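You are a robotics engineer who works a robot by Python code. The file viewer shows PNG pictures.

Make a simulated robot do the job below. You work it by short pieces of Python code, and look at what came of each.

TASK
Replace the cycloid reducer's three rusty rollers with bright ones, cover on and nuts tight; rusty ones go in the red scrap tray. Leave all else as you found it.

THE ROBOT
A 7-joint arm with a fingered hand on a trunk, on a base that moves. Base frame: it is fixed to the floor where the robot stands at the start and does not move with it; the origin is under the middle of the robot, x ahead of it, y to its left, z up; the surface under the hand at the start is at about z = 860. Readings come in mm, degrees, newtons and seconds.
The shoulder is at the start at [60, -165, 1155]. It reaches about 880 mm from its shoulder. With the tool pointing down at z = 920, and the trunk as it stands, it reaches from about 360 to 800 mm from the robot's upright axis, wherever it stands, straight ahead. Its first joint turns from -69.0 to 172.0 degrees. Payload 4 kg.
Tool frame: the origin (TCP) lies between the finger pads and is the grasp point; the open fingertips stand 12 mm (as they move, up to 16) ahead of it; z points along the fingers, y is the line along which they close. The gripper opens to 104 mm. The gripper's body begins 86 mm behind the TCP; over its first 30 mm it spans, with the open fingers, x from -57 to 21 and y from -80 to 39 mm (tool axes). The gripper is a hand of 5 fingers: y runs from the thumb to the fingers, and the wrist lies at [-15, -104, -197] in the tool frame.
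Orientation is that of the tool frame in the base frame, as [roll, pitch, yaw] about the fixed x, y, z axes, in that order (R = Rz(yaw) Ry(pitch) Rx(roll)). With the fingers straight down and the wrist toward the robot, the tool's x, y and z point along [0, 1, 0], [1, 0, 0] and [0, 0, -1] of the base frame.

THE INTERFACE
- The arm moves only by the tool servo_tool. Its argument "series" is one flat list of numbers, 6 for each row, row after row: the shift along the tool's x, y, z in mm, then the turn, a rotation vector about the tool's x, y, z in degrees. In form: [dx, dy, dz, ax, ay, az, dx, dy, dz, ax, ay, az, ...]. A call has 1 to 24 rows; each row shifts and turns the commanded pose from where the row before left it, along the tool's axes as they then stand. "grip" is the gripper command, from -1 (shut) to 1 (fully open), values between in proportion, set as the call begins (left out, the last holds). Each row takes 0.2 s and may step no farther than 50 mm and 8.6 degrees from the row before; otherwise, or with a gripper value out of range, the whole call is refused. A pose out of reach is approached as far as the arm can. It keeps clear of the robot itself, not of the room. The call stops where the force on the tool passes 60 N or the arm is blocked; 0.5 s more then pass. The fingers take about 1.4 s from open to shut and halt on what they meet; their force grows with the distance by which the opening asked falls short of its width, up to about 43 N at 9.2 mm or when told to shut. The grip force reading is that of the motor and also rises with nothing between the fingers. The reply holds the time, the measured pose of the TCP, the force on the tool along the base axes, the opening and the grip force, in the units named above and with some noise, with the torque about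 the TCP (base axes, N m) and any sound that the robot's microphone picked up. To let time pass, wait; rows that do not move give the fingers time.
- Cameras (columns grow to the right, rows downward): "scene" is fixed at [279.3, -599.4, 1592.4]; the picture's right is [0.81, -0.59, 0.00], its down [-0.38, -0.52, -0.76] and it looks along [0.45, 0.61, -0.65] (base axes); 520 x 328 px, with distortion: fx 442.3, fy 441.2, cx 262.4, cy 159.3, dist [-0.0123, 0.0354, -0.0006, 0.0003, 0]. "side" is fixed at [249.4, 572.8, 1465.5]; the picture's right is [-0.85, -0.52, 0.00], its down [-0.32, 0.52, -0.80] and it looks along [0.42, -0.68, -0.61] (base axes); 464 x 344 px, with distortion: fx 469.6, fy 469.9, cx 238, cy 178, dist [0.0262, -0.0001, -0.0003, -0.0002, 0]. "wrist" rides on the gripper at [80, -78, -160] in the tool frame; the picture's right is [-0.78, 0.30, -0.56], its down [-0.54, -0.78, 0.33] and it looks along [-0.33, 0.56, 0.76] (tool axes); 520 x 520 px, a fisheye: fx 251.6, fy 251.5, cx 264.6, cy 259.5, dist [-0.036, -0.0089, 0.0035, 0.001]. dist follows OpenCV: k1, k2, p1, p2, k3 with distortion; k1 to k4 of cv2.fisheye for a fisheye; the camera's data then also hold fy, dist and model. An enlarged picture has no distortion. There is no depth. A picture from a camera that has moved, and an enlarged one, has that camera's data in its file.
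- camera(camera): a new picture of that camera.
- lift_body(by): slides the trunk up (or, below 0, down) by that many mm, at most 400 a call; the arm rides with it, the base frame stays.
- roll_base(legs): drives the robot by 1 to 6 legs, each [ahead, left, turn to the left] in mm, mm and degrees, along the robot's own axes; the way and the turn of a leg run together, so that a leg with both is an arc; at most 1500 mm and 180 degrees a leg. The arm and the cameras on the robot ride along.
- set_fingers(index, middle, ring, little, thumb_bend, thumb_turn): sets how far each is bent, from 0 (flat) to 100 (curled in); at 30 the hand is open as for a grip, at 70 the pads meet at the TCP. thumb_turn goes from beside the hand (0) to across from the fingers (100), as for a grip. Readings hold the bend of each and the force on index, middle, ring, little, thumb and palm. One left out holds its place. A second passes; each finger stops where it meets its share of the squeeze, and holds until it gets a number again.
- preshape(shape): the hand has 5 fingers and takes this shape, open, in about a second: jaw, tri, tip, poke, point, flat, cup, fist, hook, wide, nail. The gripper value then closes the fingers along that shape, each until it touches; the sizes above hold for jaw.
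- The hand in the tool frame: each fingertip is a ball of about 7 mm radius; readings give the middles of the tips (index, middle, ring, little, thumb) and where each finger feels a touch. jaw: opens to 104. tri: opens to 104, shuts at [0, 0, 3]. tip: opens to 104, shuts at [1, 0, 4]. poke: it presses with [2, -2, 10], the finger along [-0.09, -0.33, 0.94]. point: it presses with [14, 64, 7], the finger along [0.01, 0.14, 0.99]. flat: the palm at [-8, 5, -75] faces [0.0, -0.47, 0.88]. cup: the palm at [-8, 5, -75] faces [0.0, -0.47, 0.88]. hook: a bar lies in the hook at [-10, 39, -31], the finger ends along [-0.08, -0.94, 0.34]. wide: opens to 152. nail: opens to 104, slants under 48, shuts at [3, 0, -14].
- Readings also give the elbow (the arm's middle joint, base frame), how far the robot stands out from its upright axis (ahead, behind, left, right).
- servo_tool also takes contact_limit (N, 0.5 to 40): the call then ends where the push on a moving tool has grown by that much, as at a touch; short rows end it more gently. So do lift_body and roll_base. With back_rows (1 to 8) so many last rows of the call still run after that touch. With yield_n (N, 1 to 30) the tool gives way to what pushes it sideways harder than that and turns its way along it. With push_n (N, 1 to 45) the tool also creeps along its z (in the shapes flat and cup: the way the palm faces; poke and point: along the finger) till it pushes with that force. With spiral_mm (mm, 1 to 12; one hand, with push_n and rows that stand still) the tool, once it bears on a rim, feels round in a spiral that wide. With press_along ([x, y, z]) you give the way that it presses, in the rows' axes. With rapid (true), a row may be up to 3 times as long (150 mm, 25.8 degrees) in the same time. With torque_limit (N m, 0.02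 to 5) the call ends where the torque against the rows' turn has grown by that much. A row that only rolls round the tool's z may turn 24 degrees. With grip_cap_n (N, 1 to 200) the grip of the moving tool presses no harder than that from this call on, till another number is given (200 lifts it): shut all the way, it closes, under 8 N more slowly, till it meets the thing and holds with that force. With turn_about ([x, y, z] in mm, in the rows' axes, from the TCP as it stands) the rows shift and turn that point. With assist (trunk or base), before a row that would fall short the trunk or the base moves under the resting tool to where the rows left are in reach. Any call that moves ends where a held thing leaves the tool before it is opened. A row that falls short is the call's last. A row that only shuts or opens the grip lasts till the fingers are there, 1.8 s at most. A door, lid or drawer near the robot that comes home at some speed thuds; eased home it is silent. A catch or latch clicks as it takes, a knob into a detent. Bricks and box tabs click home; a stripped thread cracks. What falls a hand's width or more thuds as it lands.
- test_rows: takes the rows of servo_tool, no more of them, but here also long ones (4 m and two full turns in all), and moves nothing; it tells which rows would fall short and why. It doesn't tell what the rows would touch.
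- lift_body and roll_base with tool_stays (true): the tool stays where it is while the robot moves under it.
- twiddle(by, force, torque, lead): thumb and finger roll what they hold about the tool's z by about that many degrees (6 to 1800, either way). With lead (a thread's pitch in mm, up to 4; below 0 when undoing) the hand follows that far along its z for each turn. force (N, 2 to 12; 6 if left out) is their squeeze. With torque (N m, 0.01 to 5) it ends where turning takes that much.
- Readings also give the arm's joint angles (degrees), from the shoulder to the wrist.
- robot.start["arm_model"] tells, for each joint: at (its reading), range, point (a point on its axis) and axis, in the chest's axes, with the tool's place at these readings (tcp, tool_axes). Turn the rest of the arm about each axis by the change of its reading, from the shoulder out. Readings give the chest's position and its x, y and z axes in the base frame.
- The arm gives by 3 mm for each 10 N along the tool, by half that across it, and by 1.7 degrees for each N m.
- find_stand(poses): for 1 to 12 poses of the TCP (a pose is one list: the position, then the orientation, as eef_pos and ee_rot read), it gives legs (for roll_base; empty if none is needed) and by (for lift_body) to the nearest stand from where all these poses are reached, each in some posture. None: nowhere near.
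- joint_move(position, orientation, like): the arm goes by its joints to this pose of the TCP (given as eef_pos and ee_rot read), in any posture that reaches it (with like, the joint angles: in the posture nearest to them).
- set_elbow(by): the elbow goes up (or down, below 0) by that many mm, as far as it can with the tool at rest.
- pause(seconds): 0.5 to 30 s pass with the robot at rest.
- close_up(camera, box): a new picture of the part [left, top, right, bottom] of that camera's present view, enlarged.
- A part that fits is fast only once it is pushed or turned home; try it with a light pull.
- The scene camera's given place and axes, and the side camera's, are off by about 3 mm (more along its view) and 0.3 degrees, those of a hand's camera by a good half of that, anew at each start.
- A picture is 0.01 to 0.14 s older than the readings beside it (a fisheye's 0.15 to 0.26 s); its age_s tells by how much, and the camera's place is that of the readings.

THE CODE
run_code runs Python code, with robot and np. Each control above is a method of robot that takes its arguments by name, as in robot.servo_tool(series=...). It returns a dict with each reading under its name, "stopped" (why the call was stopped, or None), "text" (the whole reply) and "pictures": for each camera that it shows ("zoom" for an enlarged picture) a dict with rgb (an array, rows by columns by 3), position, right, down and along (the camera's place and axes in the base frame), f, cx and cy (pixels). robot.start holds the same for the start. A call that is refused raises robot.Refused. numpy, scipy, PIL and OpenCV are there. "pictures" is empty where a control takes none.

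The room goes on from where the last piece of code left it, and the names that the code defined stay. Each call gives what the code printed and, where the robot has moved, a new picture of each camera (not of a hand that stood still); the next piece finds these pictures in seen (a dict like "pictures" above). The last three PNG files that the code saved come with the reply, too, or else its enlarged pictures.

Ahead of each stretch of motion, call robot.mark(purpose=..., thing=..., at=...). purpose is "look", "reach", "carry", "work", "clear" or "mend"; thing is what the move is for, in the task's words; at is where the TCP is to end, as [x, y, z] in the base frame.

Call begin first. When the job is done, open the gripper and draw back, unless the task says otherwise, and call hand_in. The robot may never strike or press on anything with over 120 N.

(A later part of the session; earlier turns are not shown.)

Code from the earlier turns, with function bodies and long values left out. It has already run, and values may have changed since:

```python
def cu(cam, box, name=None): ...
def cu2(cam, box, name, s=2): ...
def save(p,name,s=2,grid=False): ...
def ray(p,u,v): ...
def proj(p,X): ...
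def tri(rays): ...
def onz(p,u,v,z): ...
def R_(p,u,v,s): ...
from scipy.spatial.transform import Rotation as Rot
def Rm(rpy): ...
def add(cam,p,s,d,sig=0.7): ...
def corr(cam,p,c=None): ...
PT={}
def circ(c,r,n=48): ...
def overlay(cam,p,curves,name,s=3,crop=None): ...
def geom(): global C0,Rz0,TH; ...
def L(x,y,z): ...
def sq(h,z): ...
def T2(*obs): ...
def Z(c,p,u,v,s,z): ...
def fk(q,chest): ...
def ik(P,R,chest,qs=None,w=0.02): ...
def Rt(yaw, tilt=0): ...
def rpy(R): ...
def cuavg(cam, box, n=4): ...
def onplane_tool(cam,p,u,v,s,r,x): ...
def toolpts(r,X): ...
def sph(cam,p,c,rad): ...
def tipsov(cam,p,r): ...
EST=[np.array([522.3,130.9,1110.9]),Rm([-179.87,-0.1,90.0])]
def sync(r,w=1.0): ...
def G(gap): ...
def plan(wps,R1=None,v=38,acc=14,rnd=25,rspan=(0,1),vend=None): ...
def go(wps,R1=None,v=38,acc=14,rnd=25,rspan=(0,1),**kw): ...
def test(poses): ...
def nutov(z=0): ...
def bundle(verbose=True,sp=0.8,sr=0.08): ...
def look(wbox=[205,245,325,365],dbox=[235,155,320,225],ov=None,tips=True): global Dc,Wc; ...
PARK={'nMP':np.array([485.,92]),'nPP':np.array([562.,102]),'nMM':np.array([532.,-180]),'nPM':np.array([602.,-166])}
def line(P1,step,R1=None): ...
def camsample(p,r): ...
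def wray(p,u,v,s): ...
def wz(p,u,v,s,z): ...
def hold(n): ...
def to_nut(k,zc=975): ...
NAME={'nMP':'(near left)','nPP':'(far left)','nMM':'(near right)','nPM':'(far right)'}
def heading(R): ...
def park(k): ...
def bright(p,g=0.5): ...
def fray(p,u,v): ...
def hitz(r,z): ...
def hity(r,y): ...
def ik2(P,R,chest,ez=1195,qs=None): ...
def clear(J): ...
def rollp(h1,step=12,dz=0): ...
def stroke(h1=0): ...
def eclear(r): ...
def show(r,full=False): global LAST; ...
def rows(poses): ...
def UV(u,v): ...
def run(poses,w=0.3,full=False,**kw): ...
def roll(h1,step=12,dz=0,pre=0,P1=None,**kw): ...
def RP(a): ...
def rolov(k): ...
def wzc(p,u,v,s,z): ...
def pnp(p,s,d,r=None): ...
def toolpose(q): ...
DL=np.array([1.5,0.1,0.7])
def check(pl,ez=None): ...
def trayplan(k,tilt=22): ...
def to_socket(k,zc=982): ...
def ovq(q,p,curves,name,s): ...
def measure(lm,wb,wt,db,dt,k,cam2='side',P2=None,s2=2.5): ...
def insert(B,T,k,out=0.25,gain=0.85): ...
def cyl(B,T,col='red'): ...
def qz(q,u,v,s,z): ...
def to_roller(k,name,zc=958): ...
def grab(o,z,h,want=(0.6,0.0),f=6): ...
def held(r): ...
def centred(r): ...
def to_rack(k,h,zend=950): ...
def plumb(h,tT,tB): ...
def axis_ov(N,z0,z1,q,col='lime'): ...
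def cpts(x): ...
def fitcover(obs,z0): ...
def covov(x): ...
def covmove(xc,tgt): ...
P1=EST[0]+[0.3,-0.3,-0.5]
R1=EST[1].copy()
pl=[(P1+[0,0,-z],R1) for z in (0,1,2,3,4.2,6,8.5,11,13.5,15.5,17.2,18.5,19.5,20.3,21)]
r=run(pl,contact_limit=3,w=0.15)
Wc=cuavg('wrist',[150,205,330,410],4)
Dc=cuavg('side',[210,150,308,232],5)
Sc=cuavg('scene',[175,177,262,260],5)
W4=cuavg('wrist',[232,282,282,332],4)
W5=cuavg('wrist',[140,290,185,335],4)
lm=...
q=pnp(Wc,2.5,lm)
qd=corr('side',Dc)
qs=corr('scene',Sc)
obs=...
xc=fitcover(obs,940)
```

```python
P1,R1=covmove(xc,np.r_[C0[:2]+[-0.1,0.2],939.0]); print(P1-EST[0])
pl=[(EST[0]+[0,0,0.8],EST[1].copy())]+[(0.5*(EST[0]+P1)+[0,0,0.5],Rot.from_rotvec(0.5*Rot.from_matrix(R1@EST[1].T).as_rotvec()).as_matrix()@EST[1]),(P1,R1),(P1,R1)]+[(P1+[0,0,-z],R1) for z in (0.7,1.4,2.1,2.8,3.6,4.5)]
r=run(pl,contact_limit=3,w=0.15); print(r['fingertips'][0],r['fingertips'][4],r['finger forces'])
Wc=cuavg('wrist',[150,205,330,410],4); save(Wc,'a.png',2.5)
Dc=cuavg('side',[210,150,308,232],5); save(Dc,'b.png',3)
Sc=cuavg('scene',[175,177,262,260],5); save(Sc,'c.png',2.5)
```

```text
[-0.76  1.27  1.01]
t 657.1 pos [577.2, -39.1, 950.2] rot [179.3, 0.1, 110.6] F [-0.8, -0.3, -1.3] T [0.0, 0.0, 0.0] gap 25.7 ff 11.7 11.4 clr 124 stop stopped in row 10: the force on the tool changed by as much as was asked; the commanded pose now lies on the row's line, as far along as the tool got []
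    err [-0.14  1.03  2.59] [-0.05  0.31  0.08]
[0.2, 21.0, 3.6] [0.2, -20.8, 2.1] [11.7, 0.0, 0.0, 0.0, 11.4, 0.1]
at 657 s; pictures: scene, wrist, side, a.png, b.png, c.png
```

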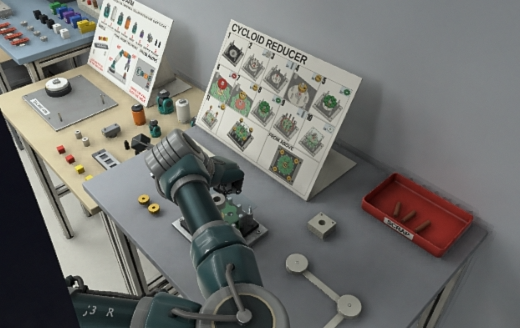

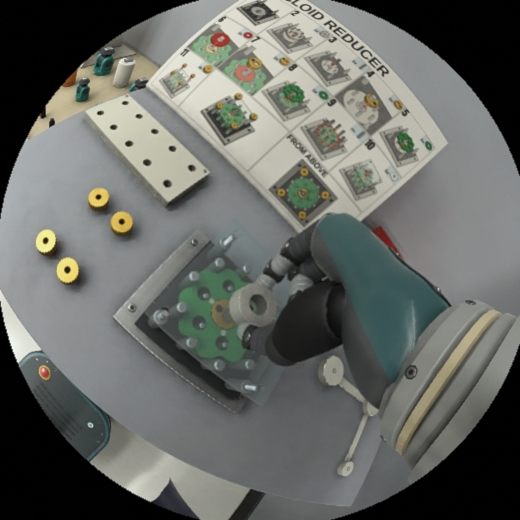

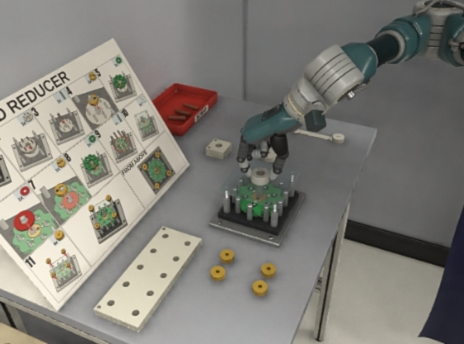

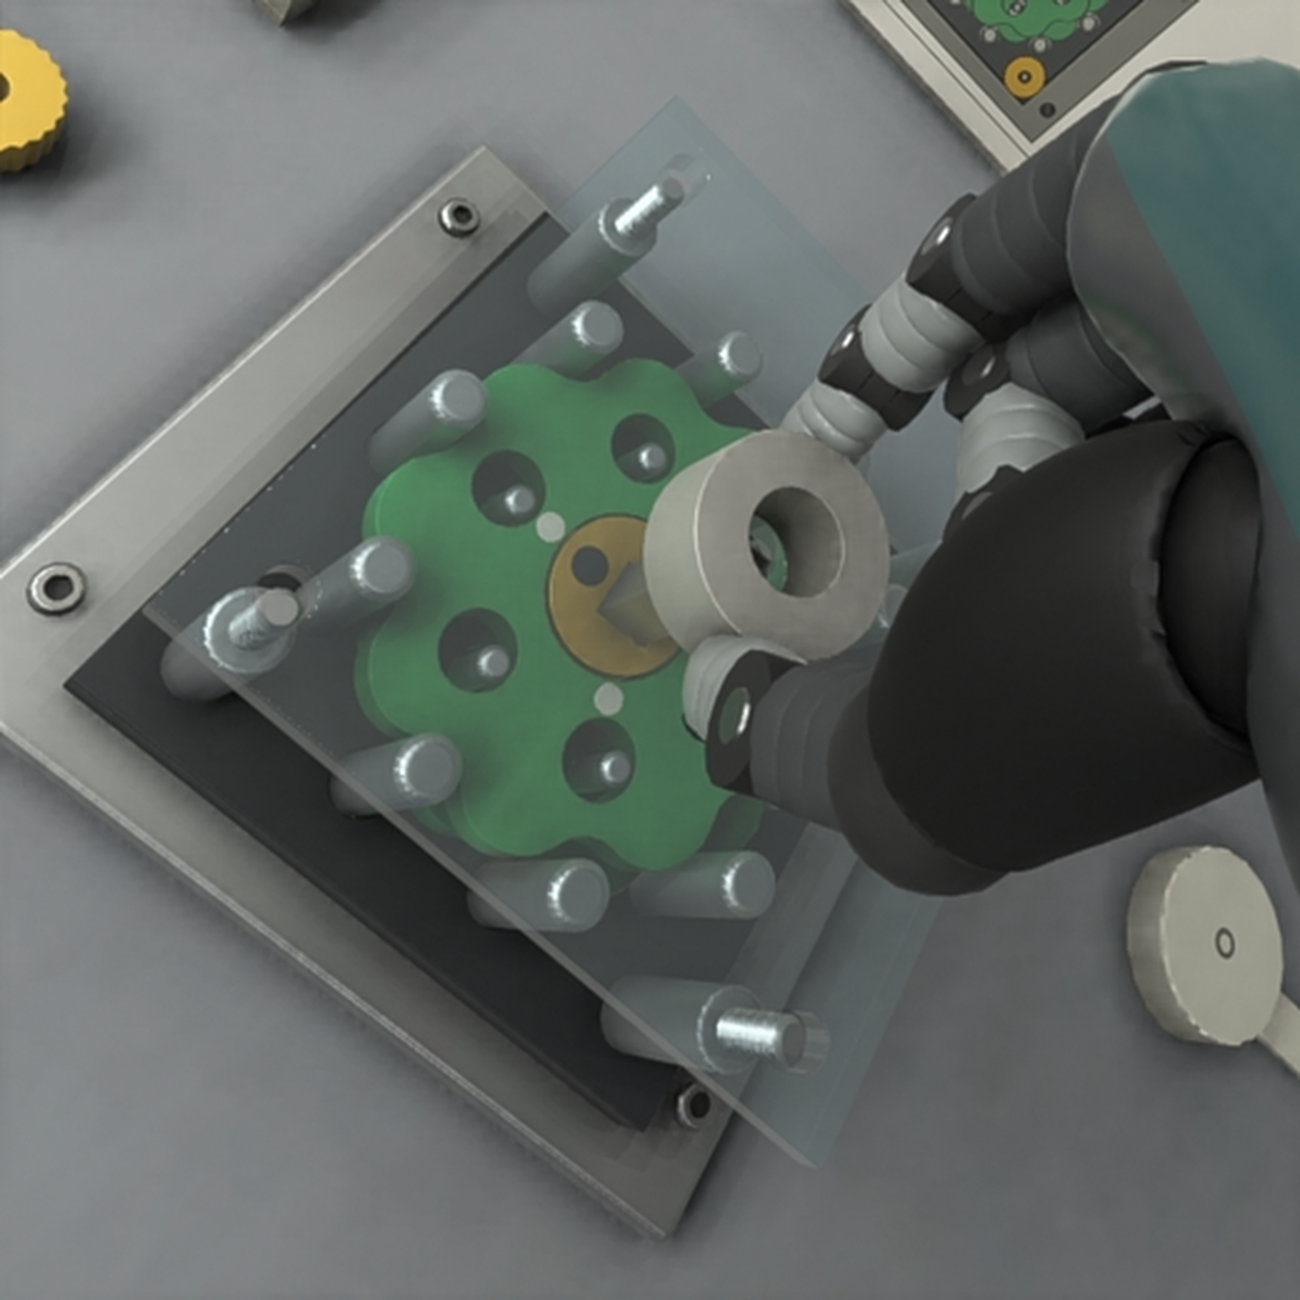

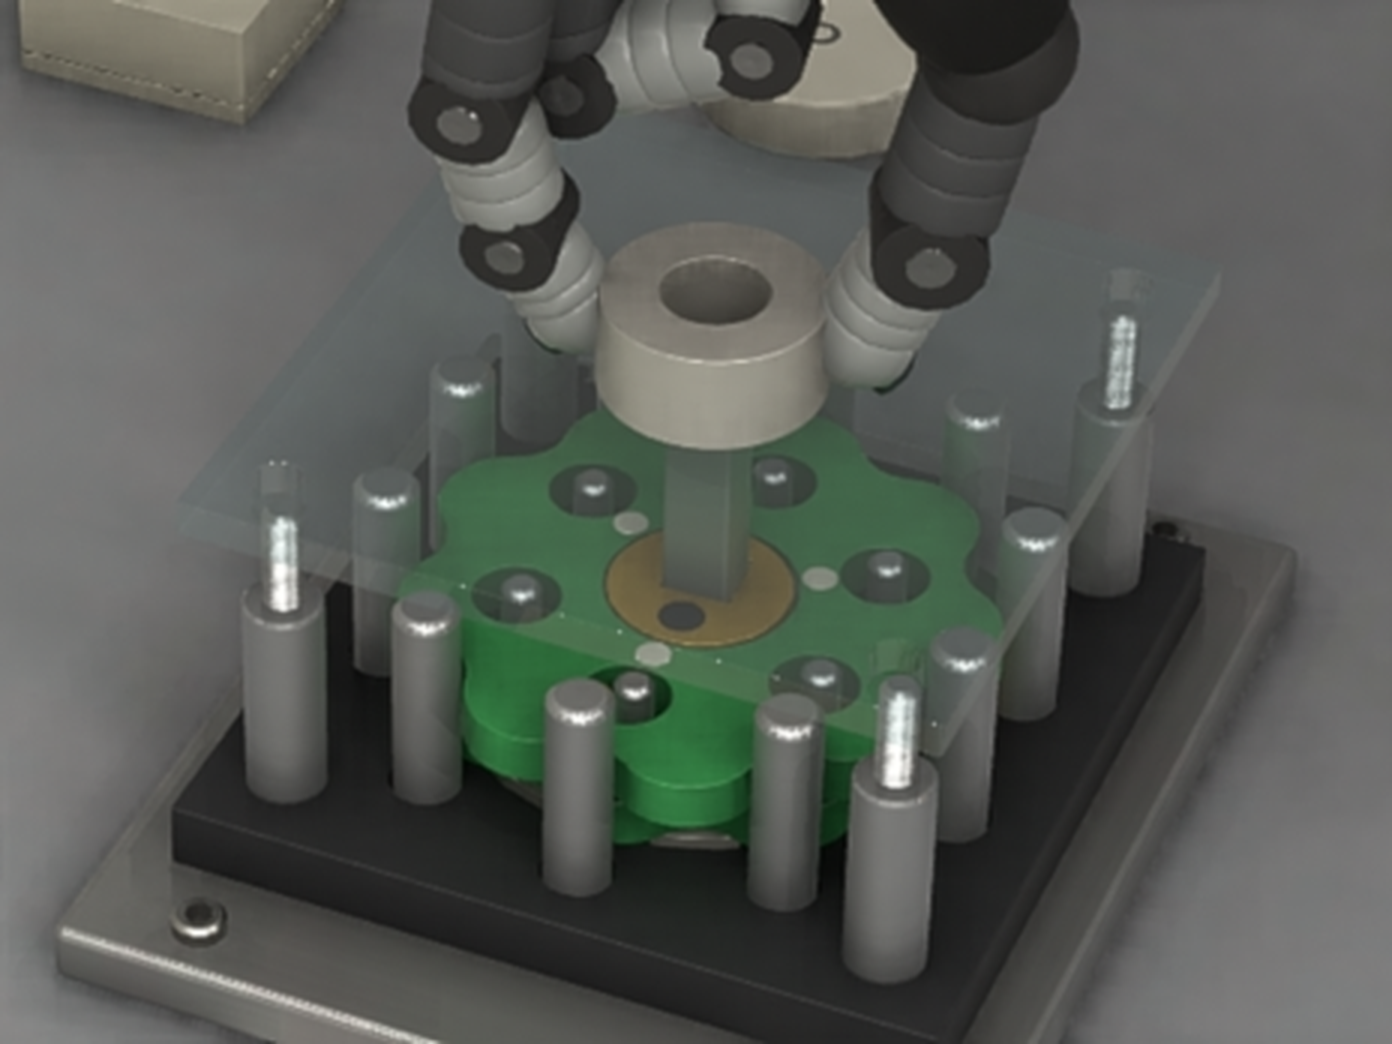

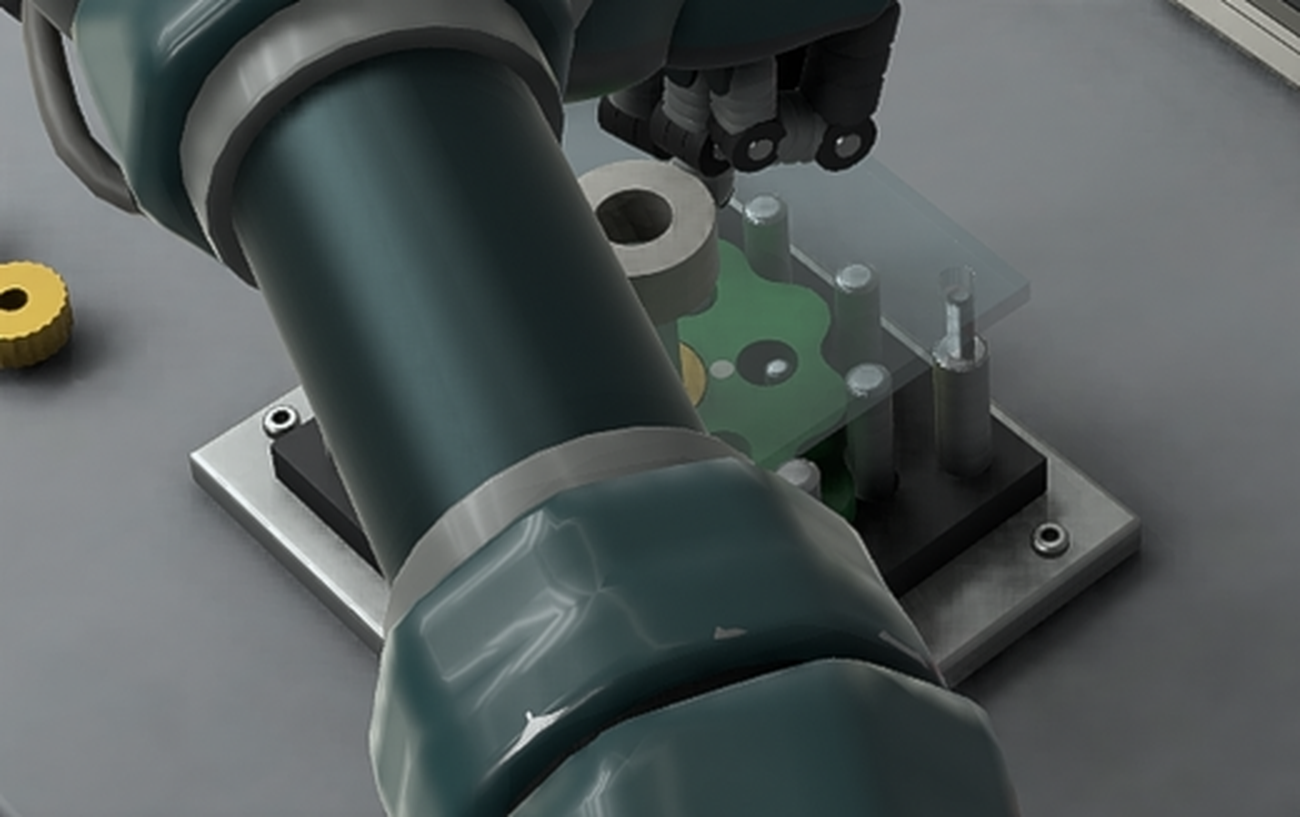

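```python
lm={'sMP':(57,587),'sPP':(461,214),'tPP':(671,186),'tMP':(279,606),'tMM':(791,1038),'r54':(601,324),'r18':(742,352),'r90':(463,395),'r126':(389,564),'r162':(432,766),'r-162':(584,893),'r-126':(753,883)}
q=pnp(Wc,2.5,lm); qd=corr('side',Dc); qs=corr('scene',Sc)
obs=[(q,2.5,{'hub':(797,542),'hPP':(683,180),'hMP':(281,596),'hMM':(801,1042),'cPP':(676,95),'cMM':(819,1167)},1),
     (qd,3,{'hub':(716,290),'hPP':(280,490),'hMP':(896,670),'hMM':(1127,298),'cPP':(178,503),'cMM':(1222,267)},1),
     (qs,2.5,{'hub':(634,216),'hPM':(957,290),'cPM':(1030,284)},1)]
xc=fitcover(obs,940); print(toolpose(q)[0],EST[0])
W5=cuavg('wrist',[142,293,187,338],4); save(bright(W5,0.7),'b.png',2)
W6=cuavg('wrist',[208,222,248,262],4); save(bright(W6,0.7),'a.png',2)
W7=cuavg('wrist',[230,365,275,410],4); save(bright(W7,0.7),'c.png',2)
```

```text
pnp [-0.06  1.04  1.35  0.01  0.03  0.06] res [ 0.3 -0.7  0.6  0.2  1.1 -0.3  1.4  0.4  2.  -0.3 -0.5 -0.1  1.   0.3 -1.4  0.4 -1.5  0.8 -0.6  0.3 -1.4 -0.6 -0.5 -0.3]
centre off [-0.34  0.39] z top 937.2187430618878 rotvec [ 0.24  0.27 -0.81] half 57.71445881849456 res [ 0.8 -0.5 -0.8  0.2  0.4  0.  -2.8 -0.7  0.9  0.   1.2  0.1  0.1 -0.2 -0.1  1.2  0.4  0.4  0.4  1.3 -0.  -0.7 -0.  -0.4 -0.3  0.  -0.1  0.2 -0.3 -0.2]
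PP [ 0.37 -0.16 -0.96]
MP [ 0.21  1.16 -0.56]
MM [-1.11  1.   -1.  ]
PM [-0.95 -0.32 -1.4 ]
[575.88 -40.83 949.51] [577.2 -39.1 950.2]
at 657 s; pictures: b.png, a.png, c.png
```

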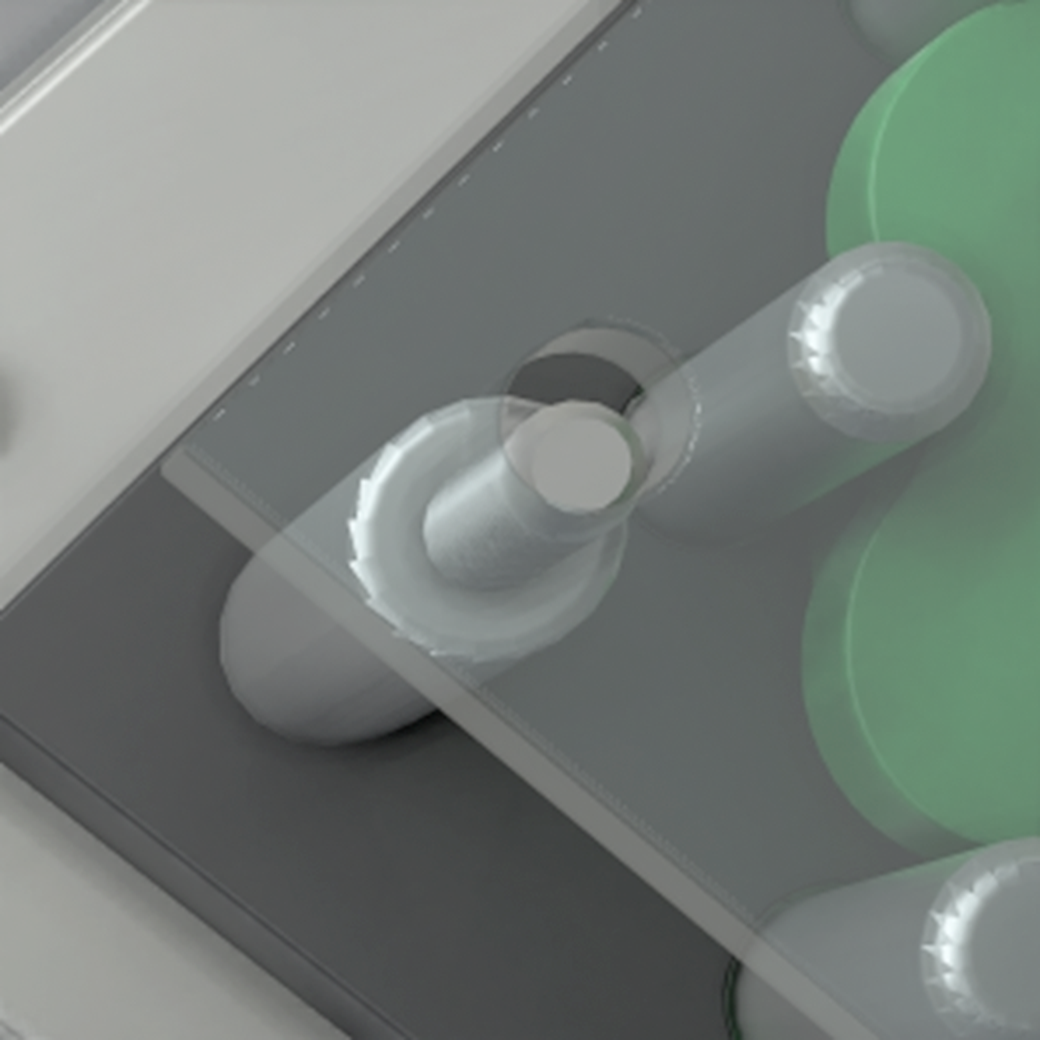

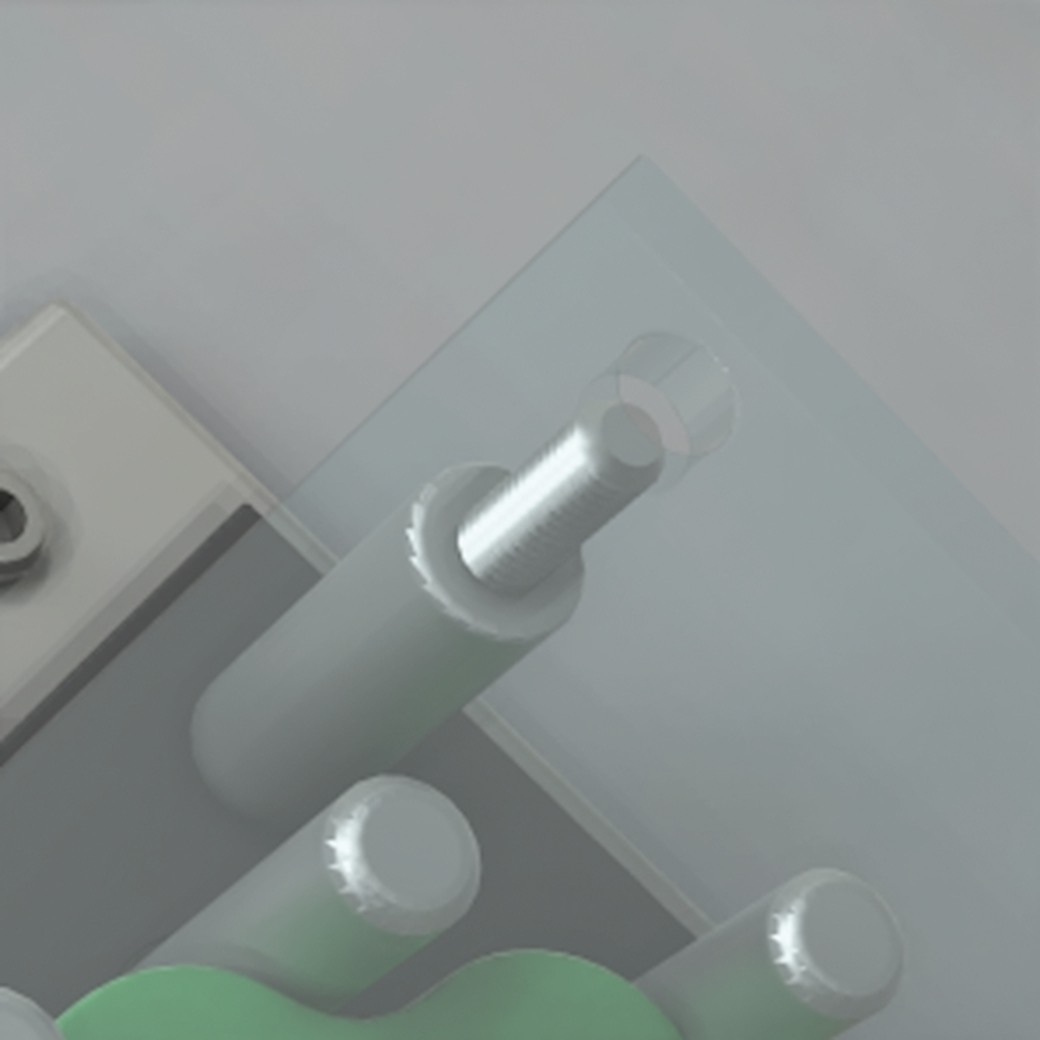

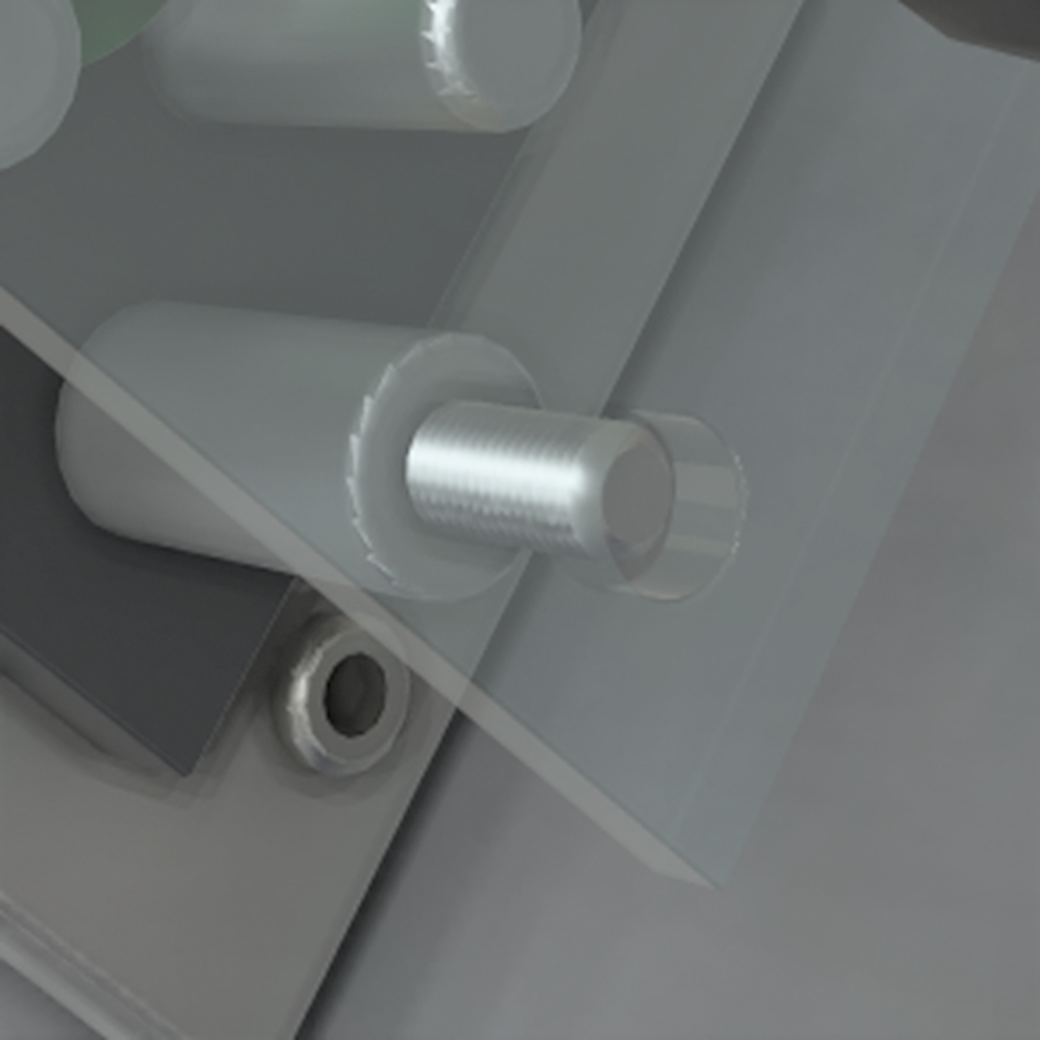

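```python
x2=xc.copy(); x2[3:5]=0; x2[5]=-0.65
P1,R1=covmove(x2,np.r_[C0[:2]+[0,0],937.4]); print(P1-EST[0])
pl=[(P1,R1),(P1,R1)]+[(P1+[0,0,-z],R1) for z in (0.7,1.5,2.5,4,6,8.5,11,13,14.7,16,17,17.8)]
r=run(pl,contact_limit=4.5,w=0.15); print(r['fingertips'][0],r['fingertips'][4],r['finger forces'])
Wc=cuavg('wrist',[150,205,330,410],4); save(Wc,'a.png',2.5)
Dc=cuavg('side',[210,150,308,232],5); qd=corr('side',Dc); ovq(qd,Dc,covov(np.r_[C0[:2],920.5,0,0,0,57.7]),'b.png',3)
```

```text
[ 0.34 -0.39  0.18]
t 660.2 pos [577.2, -40.5, 932.8] rot [178.8, -0.1, 111.0] F [0.5, -1.0, 2.0] T [-0.01, 0.01, 0.01] gap 25.6 ff 11.2 10.8 clr 121 stop None []
    err [-0.34 -1.01  0.22] [ 0.37 -0.39 -0.25]
[-0.5, 20.5, 3.6] [0.2, -20.8, 2.1] [11.2, 0.0, 0.1, 0.0, 10.8, 0.1]
at 660 s; pictures: scene, wrist, side, a.png, b.png
```

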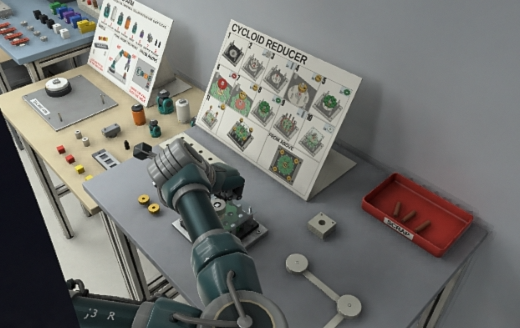

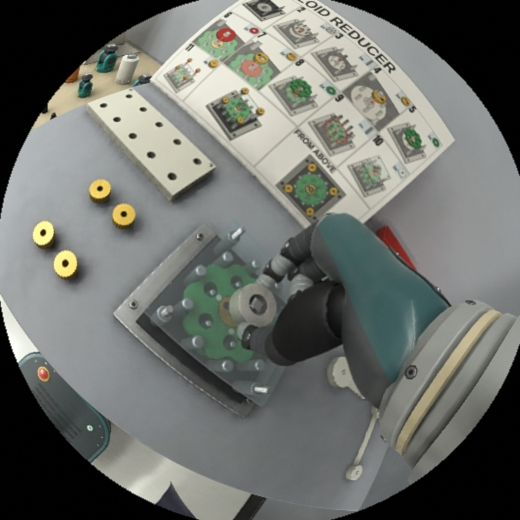

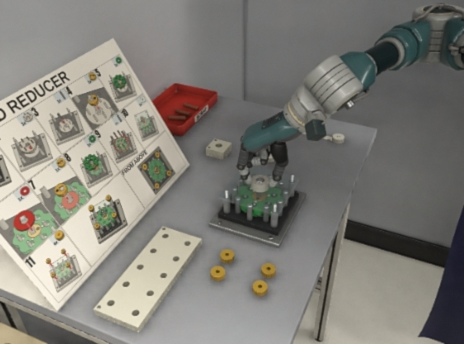

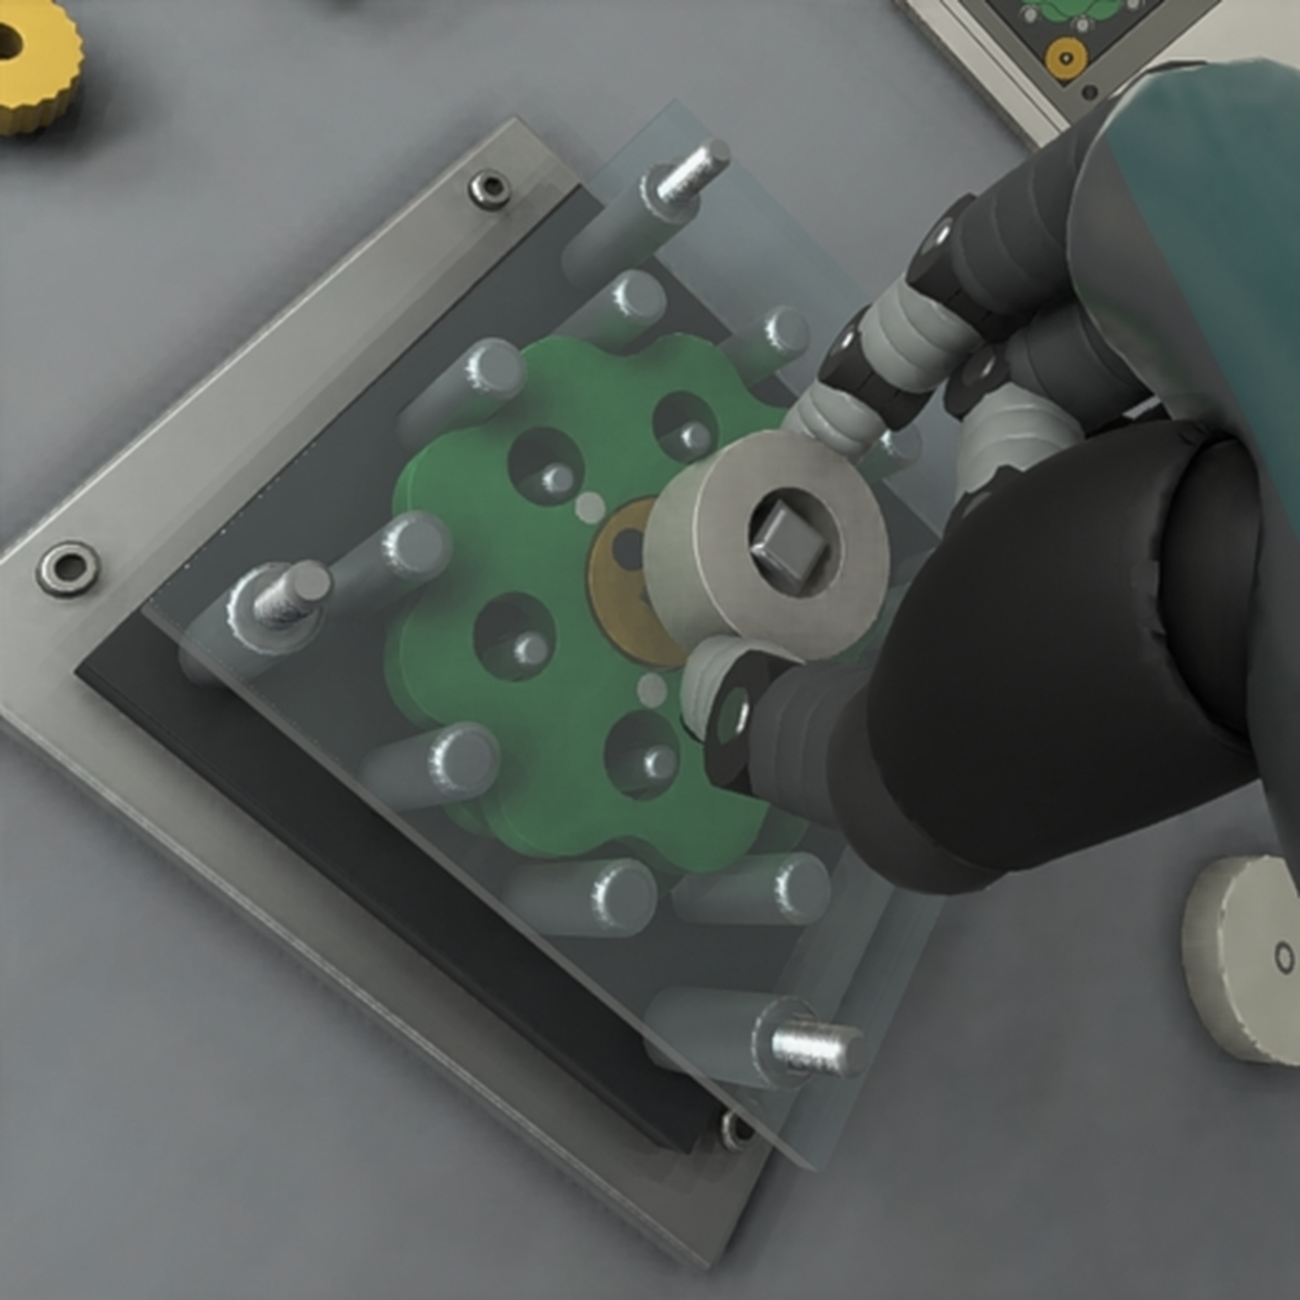

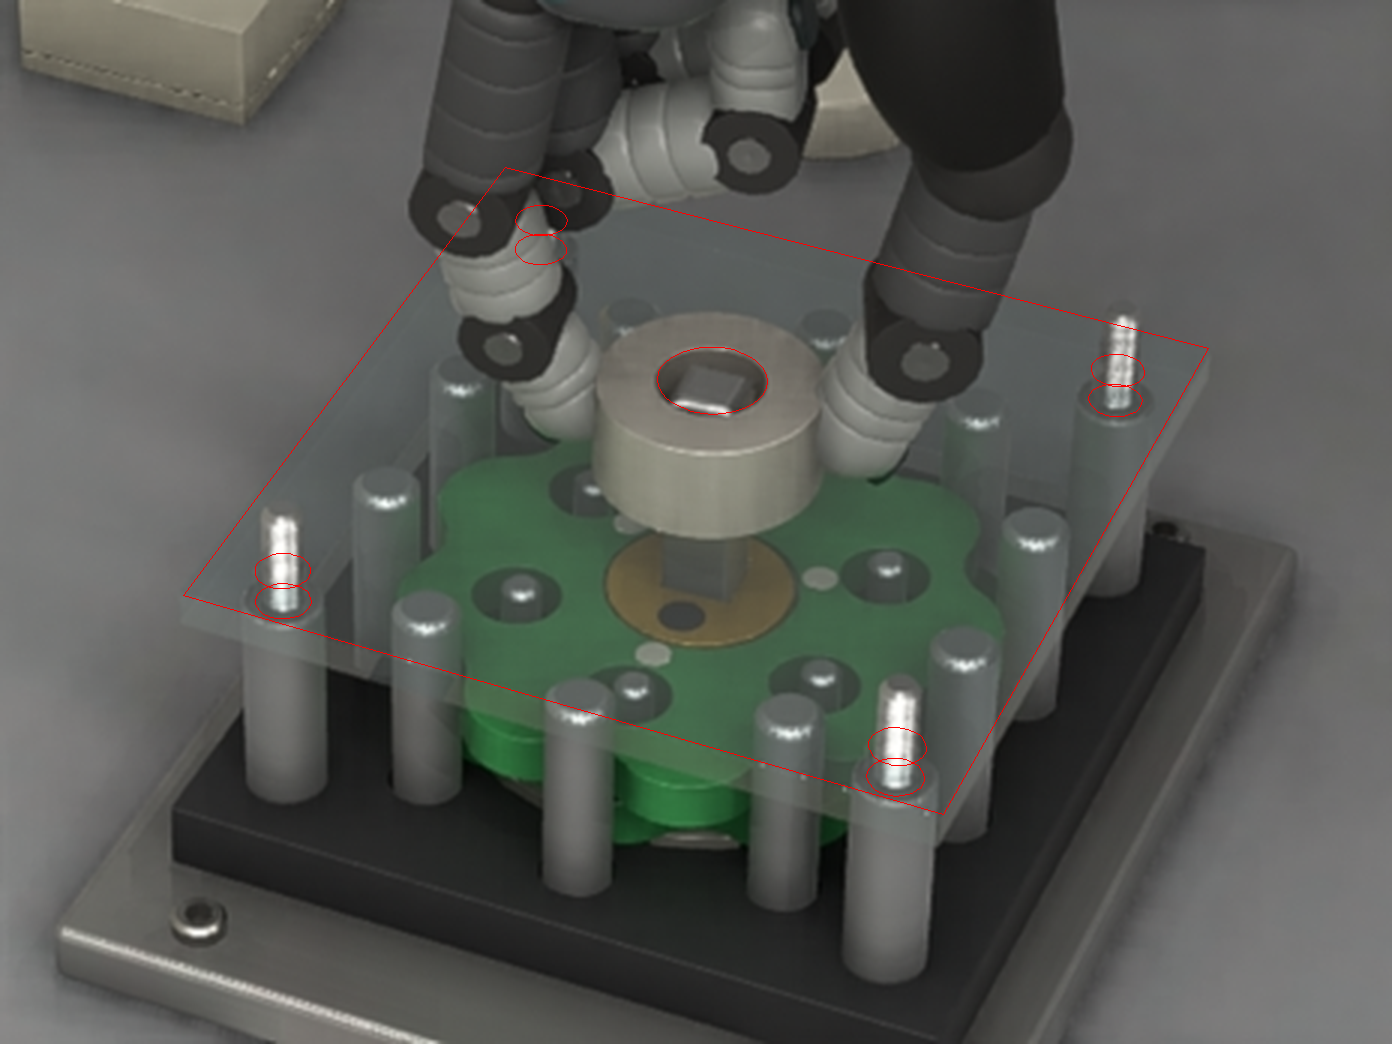

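```python
Dn=cuavg('side',[200,240,290,305],5); save(Dn,'b.png',2.5)
Wn=cuavg('wrist',[20,165,150,295],4); save(Wn,'a.png',2)
Sn=cuavg('scene',[130,172,200,222],5); save(Sn,'c.png',2)
```

```text
at 660 s; pictures: b.png, a.png, c.png
```

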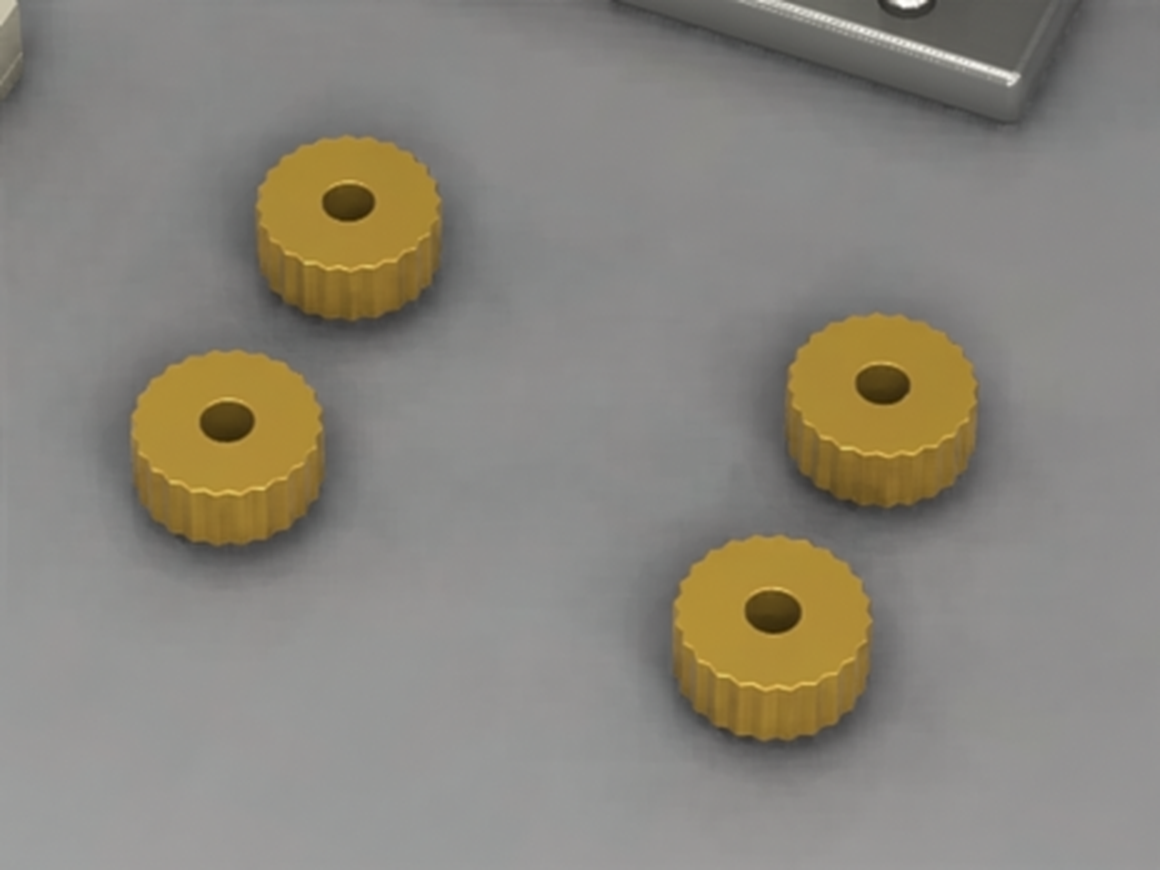

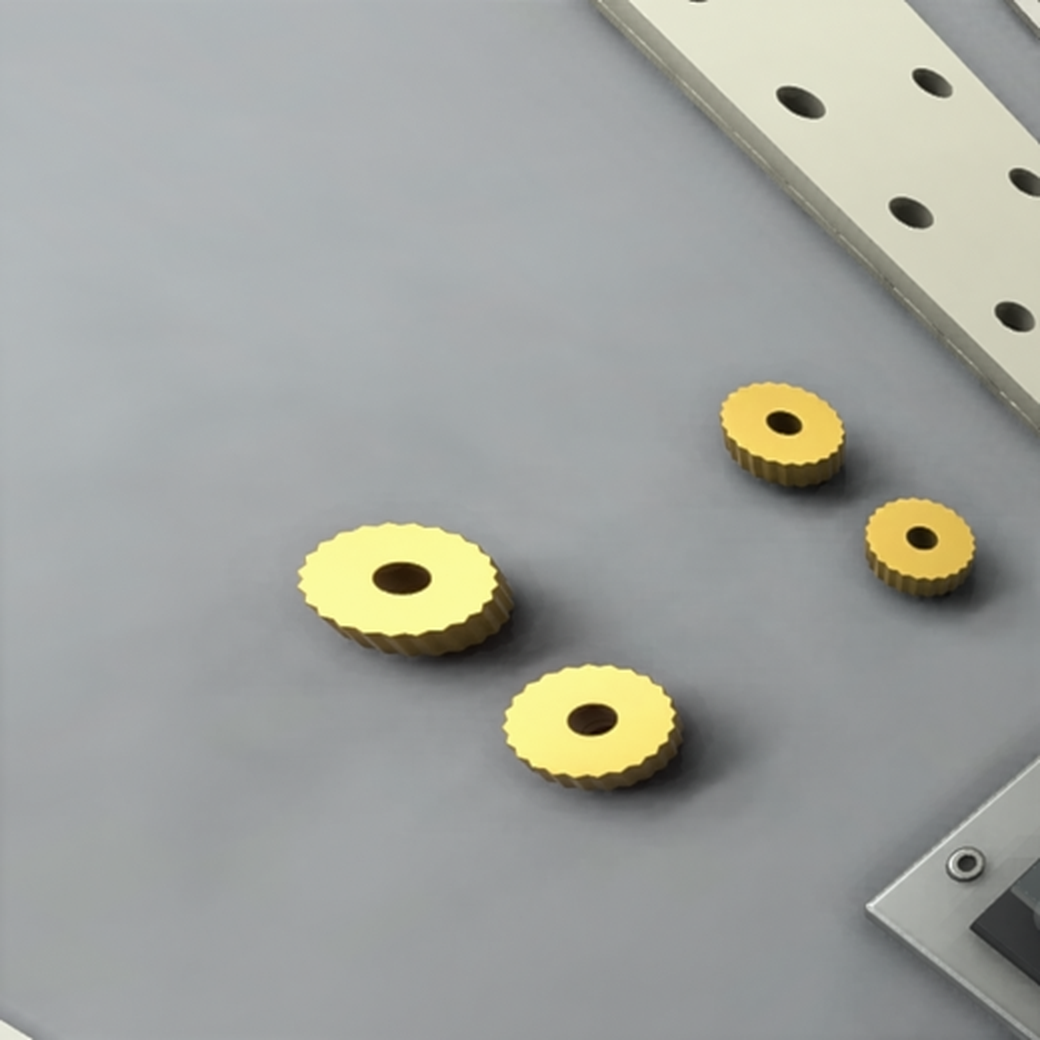

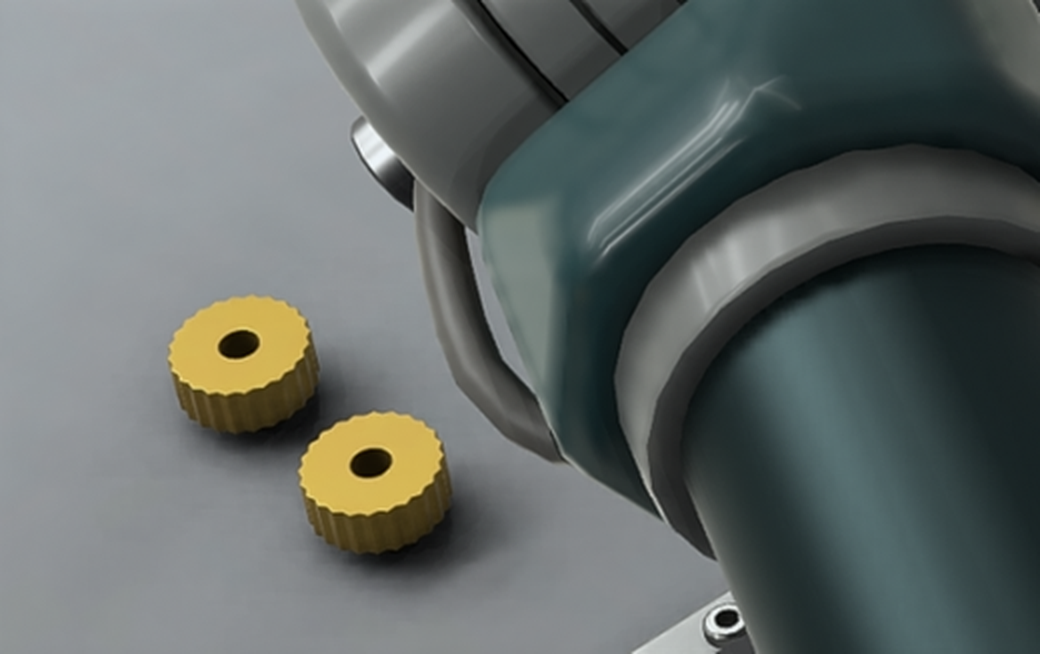

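```python
a,e=T2(('side',Dn,883,384,2.5),('scene',Sn,371,462,2)); b,e2=T2(('side',Dn,773,611,2.5),('scene',Sn,238,344,2)); print(a,e,b,e2)
zt=(a[2]+b[2])/2
NP={'nMP':a,'nMM':b,'nPP':Z('side',Dn,349,202,2.5,zt),'nPM':Z('side',Dn,227,421,2.5,zt)}
for k in NP: print(k,NP[k],PARK[k]-NP[k])
print(NAME)
for k,h in [('nMP',(-165,45)),('nPP',(-165,35)),('nMM',(-165,5)),('nPM',(-165,20))]: print(k,PT[k]+DL)
```

```text
[484.43  91.87 873.99] [np.float64(0.14659518606706984), np.float64(0.1465951860668699)] [478.22 131.55 873.98] [np.float64(0.03458067382487037), np.float64(0.03458067382483665)]
nMP [484.43  91.87 873.99] [ 1.57 -0.67  1.51]
nMM [478.22 131.55 873.98] [ 2.59 -1.04 -0.38]
nPP [559.9  100.83 873.99] [ 2.42  0.55 -0.79]
nPM [552.7  141.07 873.99] [ 3.45 -0.57  0.31]
{'nMP': '(near left)', 'nPP': '(far left)', 'nMM': '(near right)', 'nPM': '(far right)'}
nMP [524.39   1.54 935.52]
nPP [617.61  13.69 935.72]
nMM [536.35 -91.83 935.73]
nPM [629.43 -79.5  935.67]
at 660 s; pictures: none, as the robot has not moved
```

```python
def fetch(k,zc=968,pre=None):
    P=EST[0].copy(); R=Rt(15); K=NP[k]+[1.5,-0.2,0.7+0.6]-R@[0.5,-0.6,0]
    pl=plan([[P[0],P[1],zc],[K[0],K[1],zc-12],K],R,v=26,acc=8,rnd=[18,50],rspan=(0.1,0.7)); check(pl)
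    robot.mark(purpose='reach',thing='nut '+NAME[k],at=[float(x) for x in K])
    return run(pl,grip=G(40))
robot.mark(purpose='clear',thing='cover on the reducer',at=[float(x) for x in EST[0]])
r=run(hold(3),grip=G(46),w=0.15)
P=EST[0].copy(); R=Rt(15); K=NP['nMP']+[1.5,-0.2,1.3]-R@[0.5,-0.6,0]
pl=plan([[P[0],P[1],968],[K[0],K[1],956],K],R,v=26,acc=8,rnd=[18,50],rspan=(0.1,0.7)); print(np.round([p[0] for p in pl]))
robot.mark(purpose='reach',thing='nut '+NAME['nMP'],at=[float(x) for x in K])
r=run(pl)
Wc=cuavg('wrist',[205,245,325,365],3); save(Wc,'a.png',2)
Dc=cuavg('side',[210,150,308,232],4); save(Dc,'b.png',2.5)
```

```text
t 662.1 pos [577.3, -39.5, 932.8] rot [179.0, 0.2, 111.0] F [-0.5, 0.6, 2.4] T [-0.02, 0.09, 0.01] gap 48.3 ff 0.0 2.1 clr 122 stop None []
    err [-0.19  0.14  0.19] [-0.04 -0.26 -0.21]
[[577. -40. 937.]
 [577. -40. 948.]
 [573. -33. 965.]
 [559. -13. 966.]
 [544.   9. 964.]
 [529.  30. 962.]
 [515.  51. 960.]
 [501.  71. 953.]
 [490.  86. 935.]
 [487.  91. 911.]
 [487.  91. 891.]
 [487.  91. 879.]
 [487.  91. 875.]]
t 665.1 pos [486.1, 91.8, 874.6] rot [179.5, 0.1, 105.0] F [-0.8, 0.3, 0.6] T [0.0, 0.0, 0.0] gap 45.9 ff 0.0 0.0 clr 246 stop None []
    err [-0.54  0.46 -0.69] [ 0.03 -0.51  0.  ]
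at 665 s; pictures: scene, wrist, side, a.png, b.png
```

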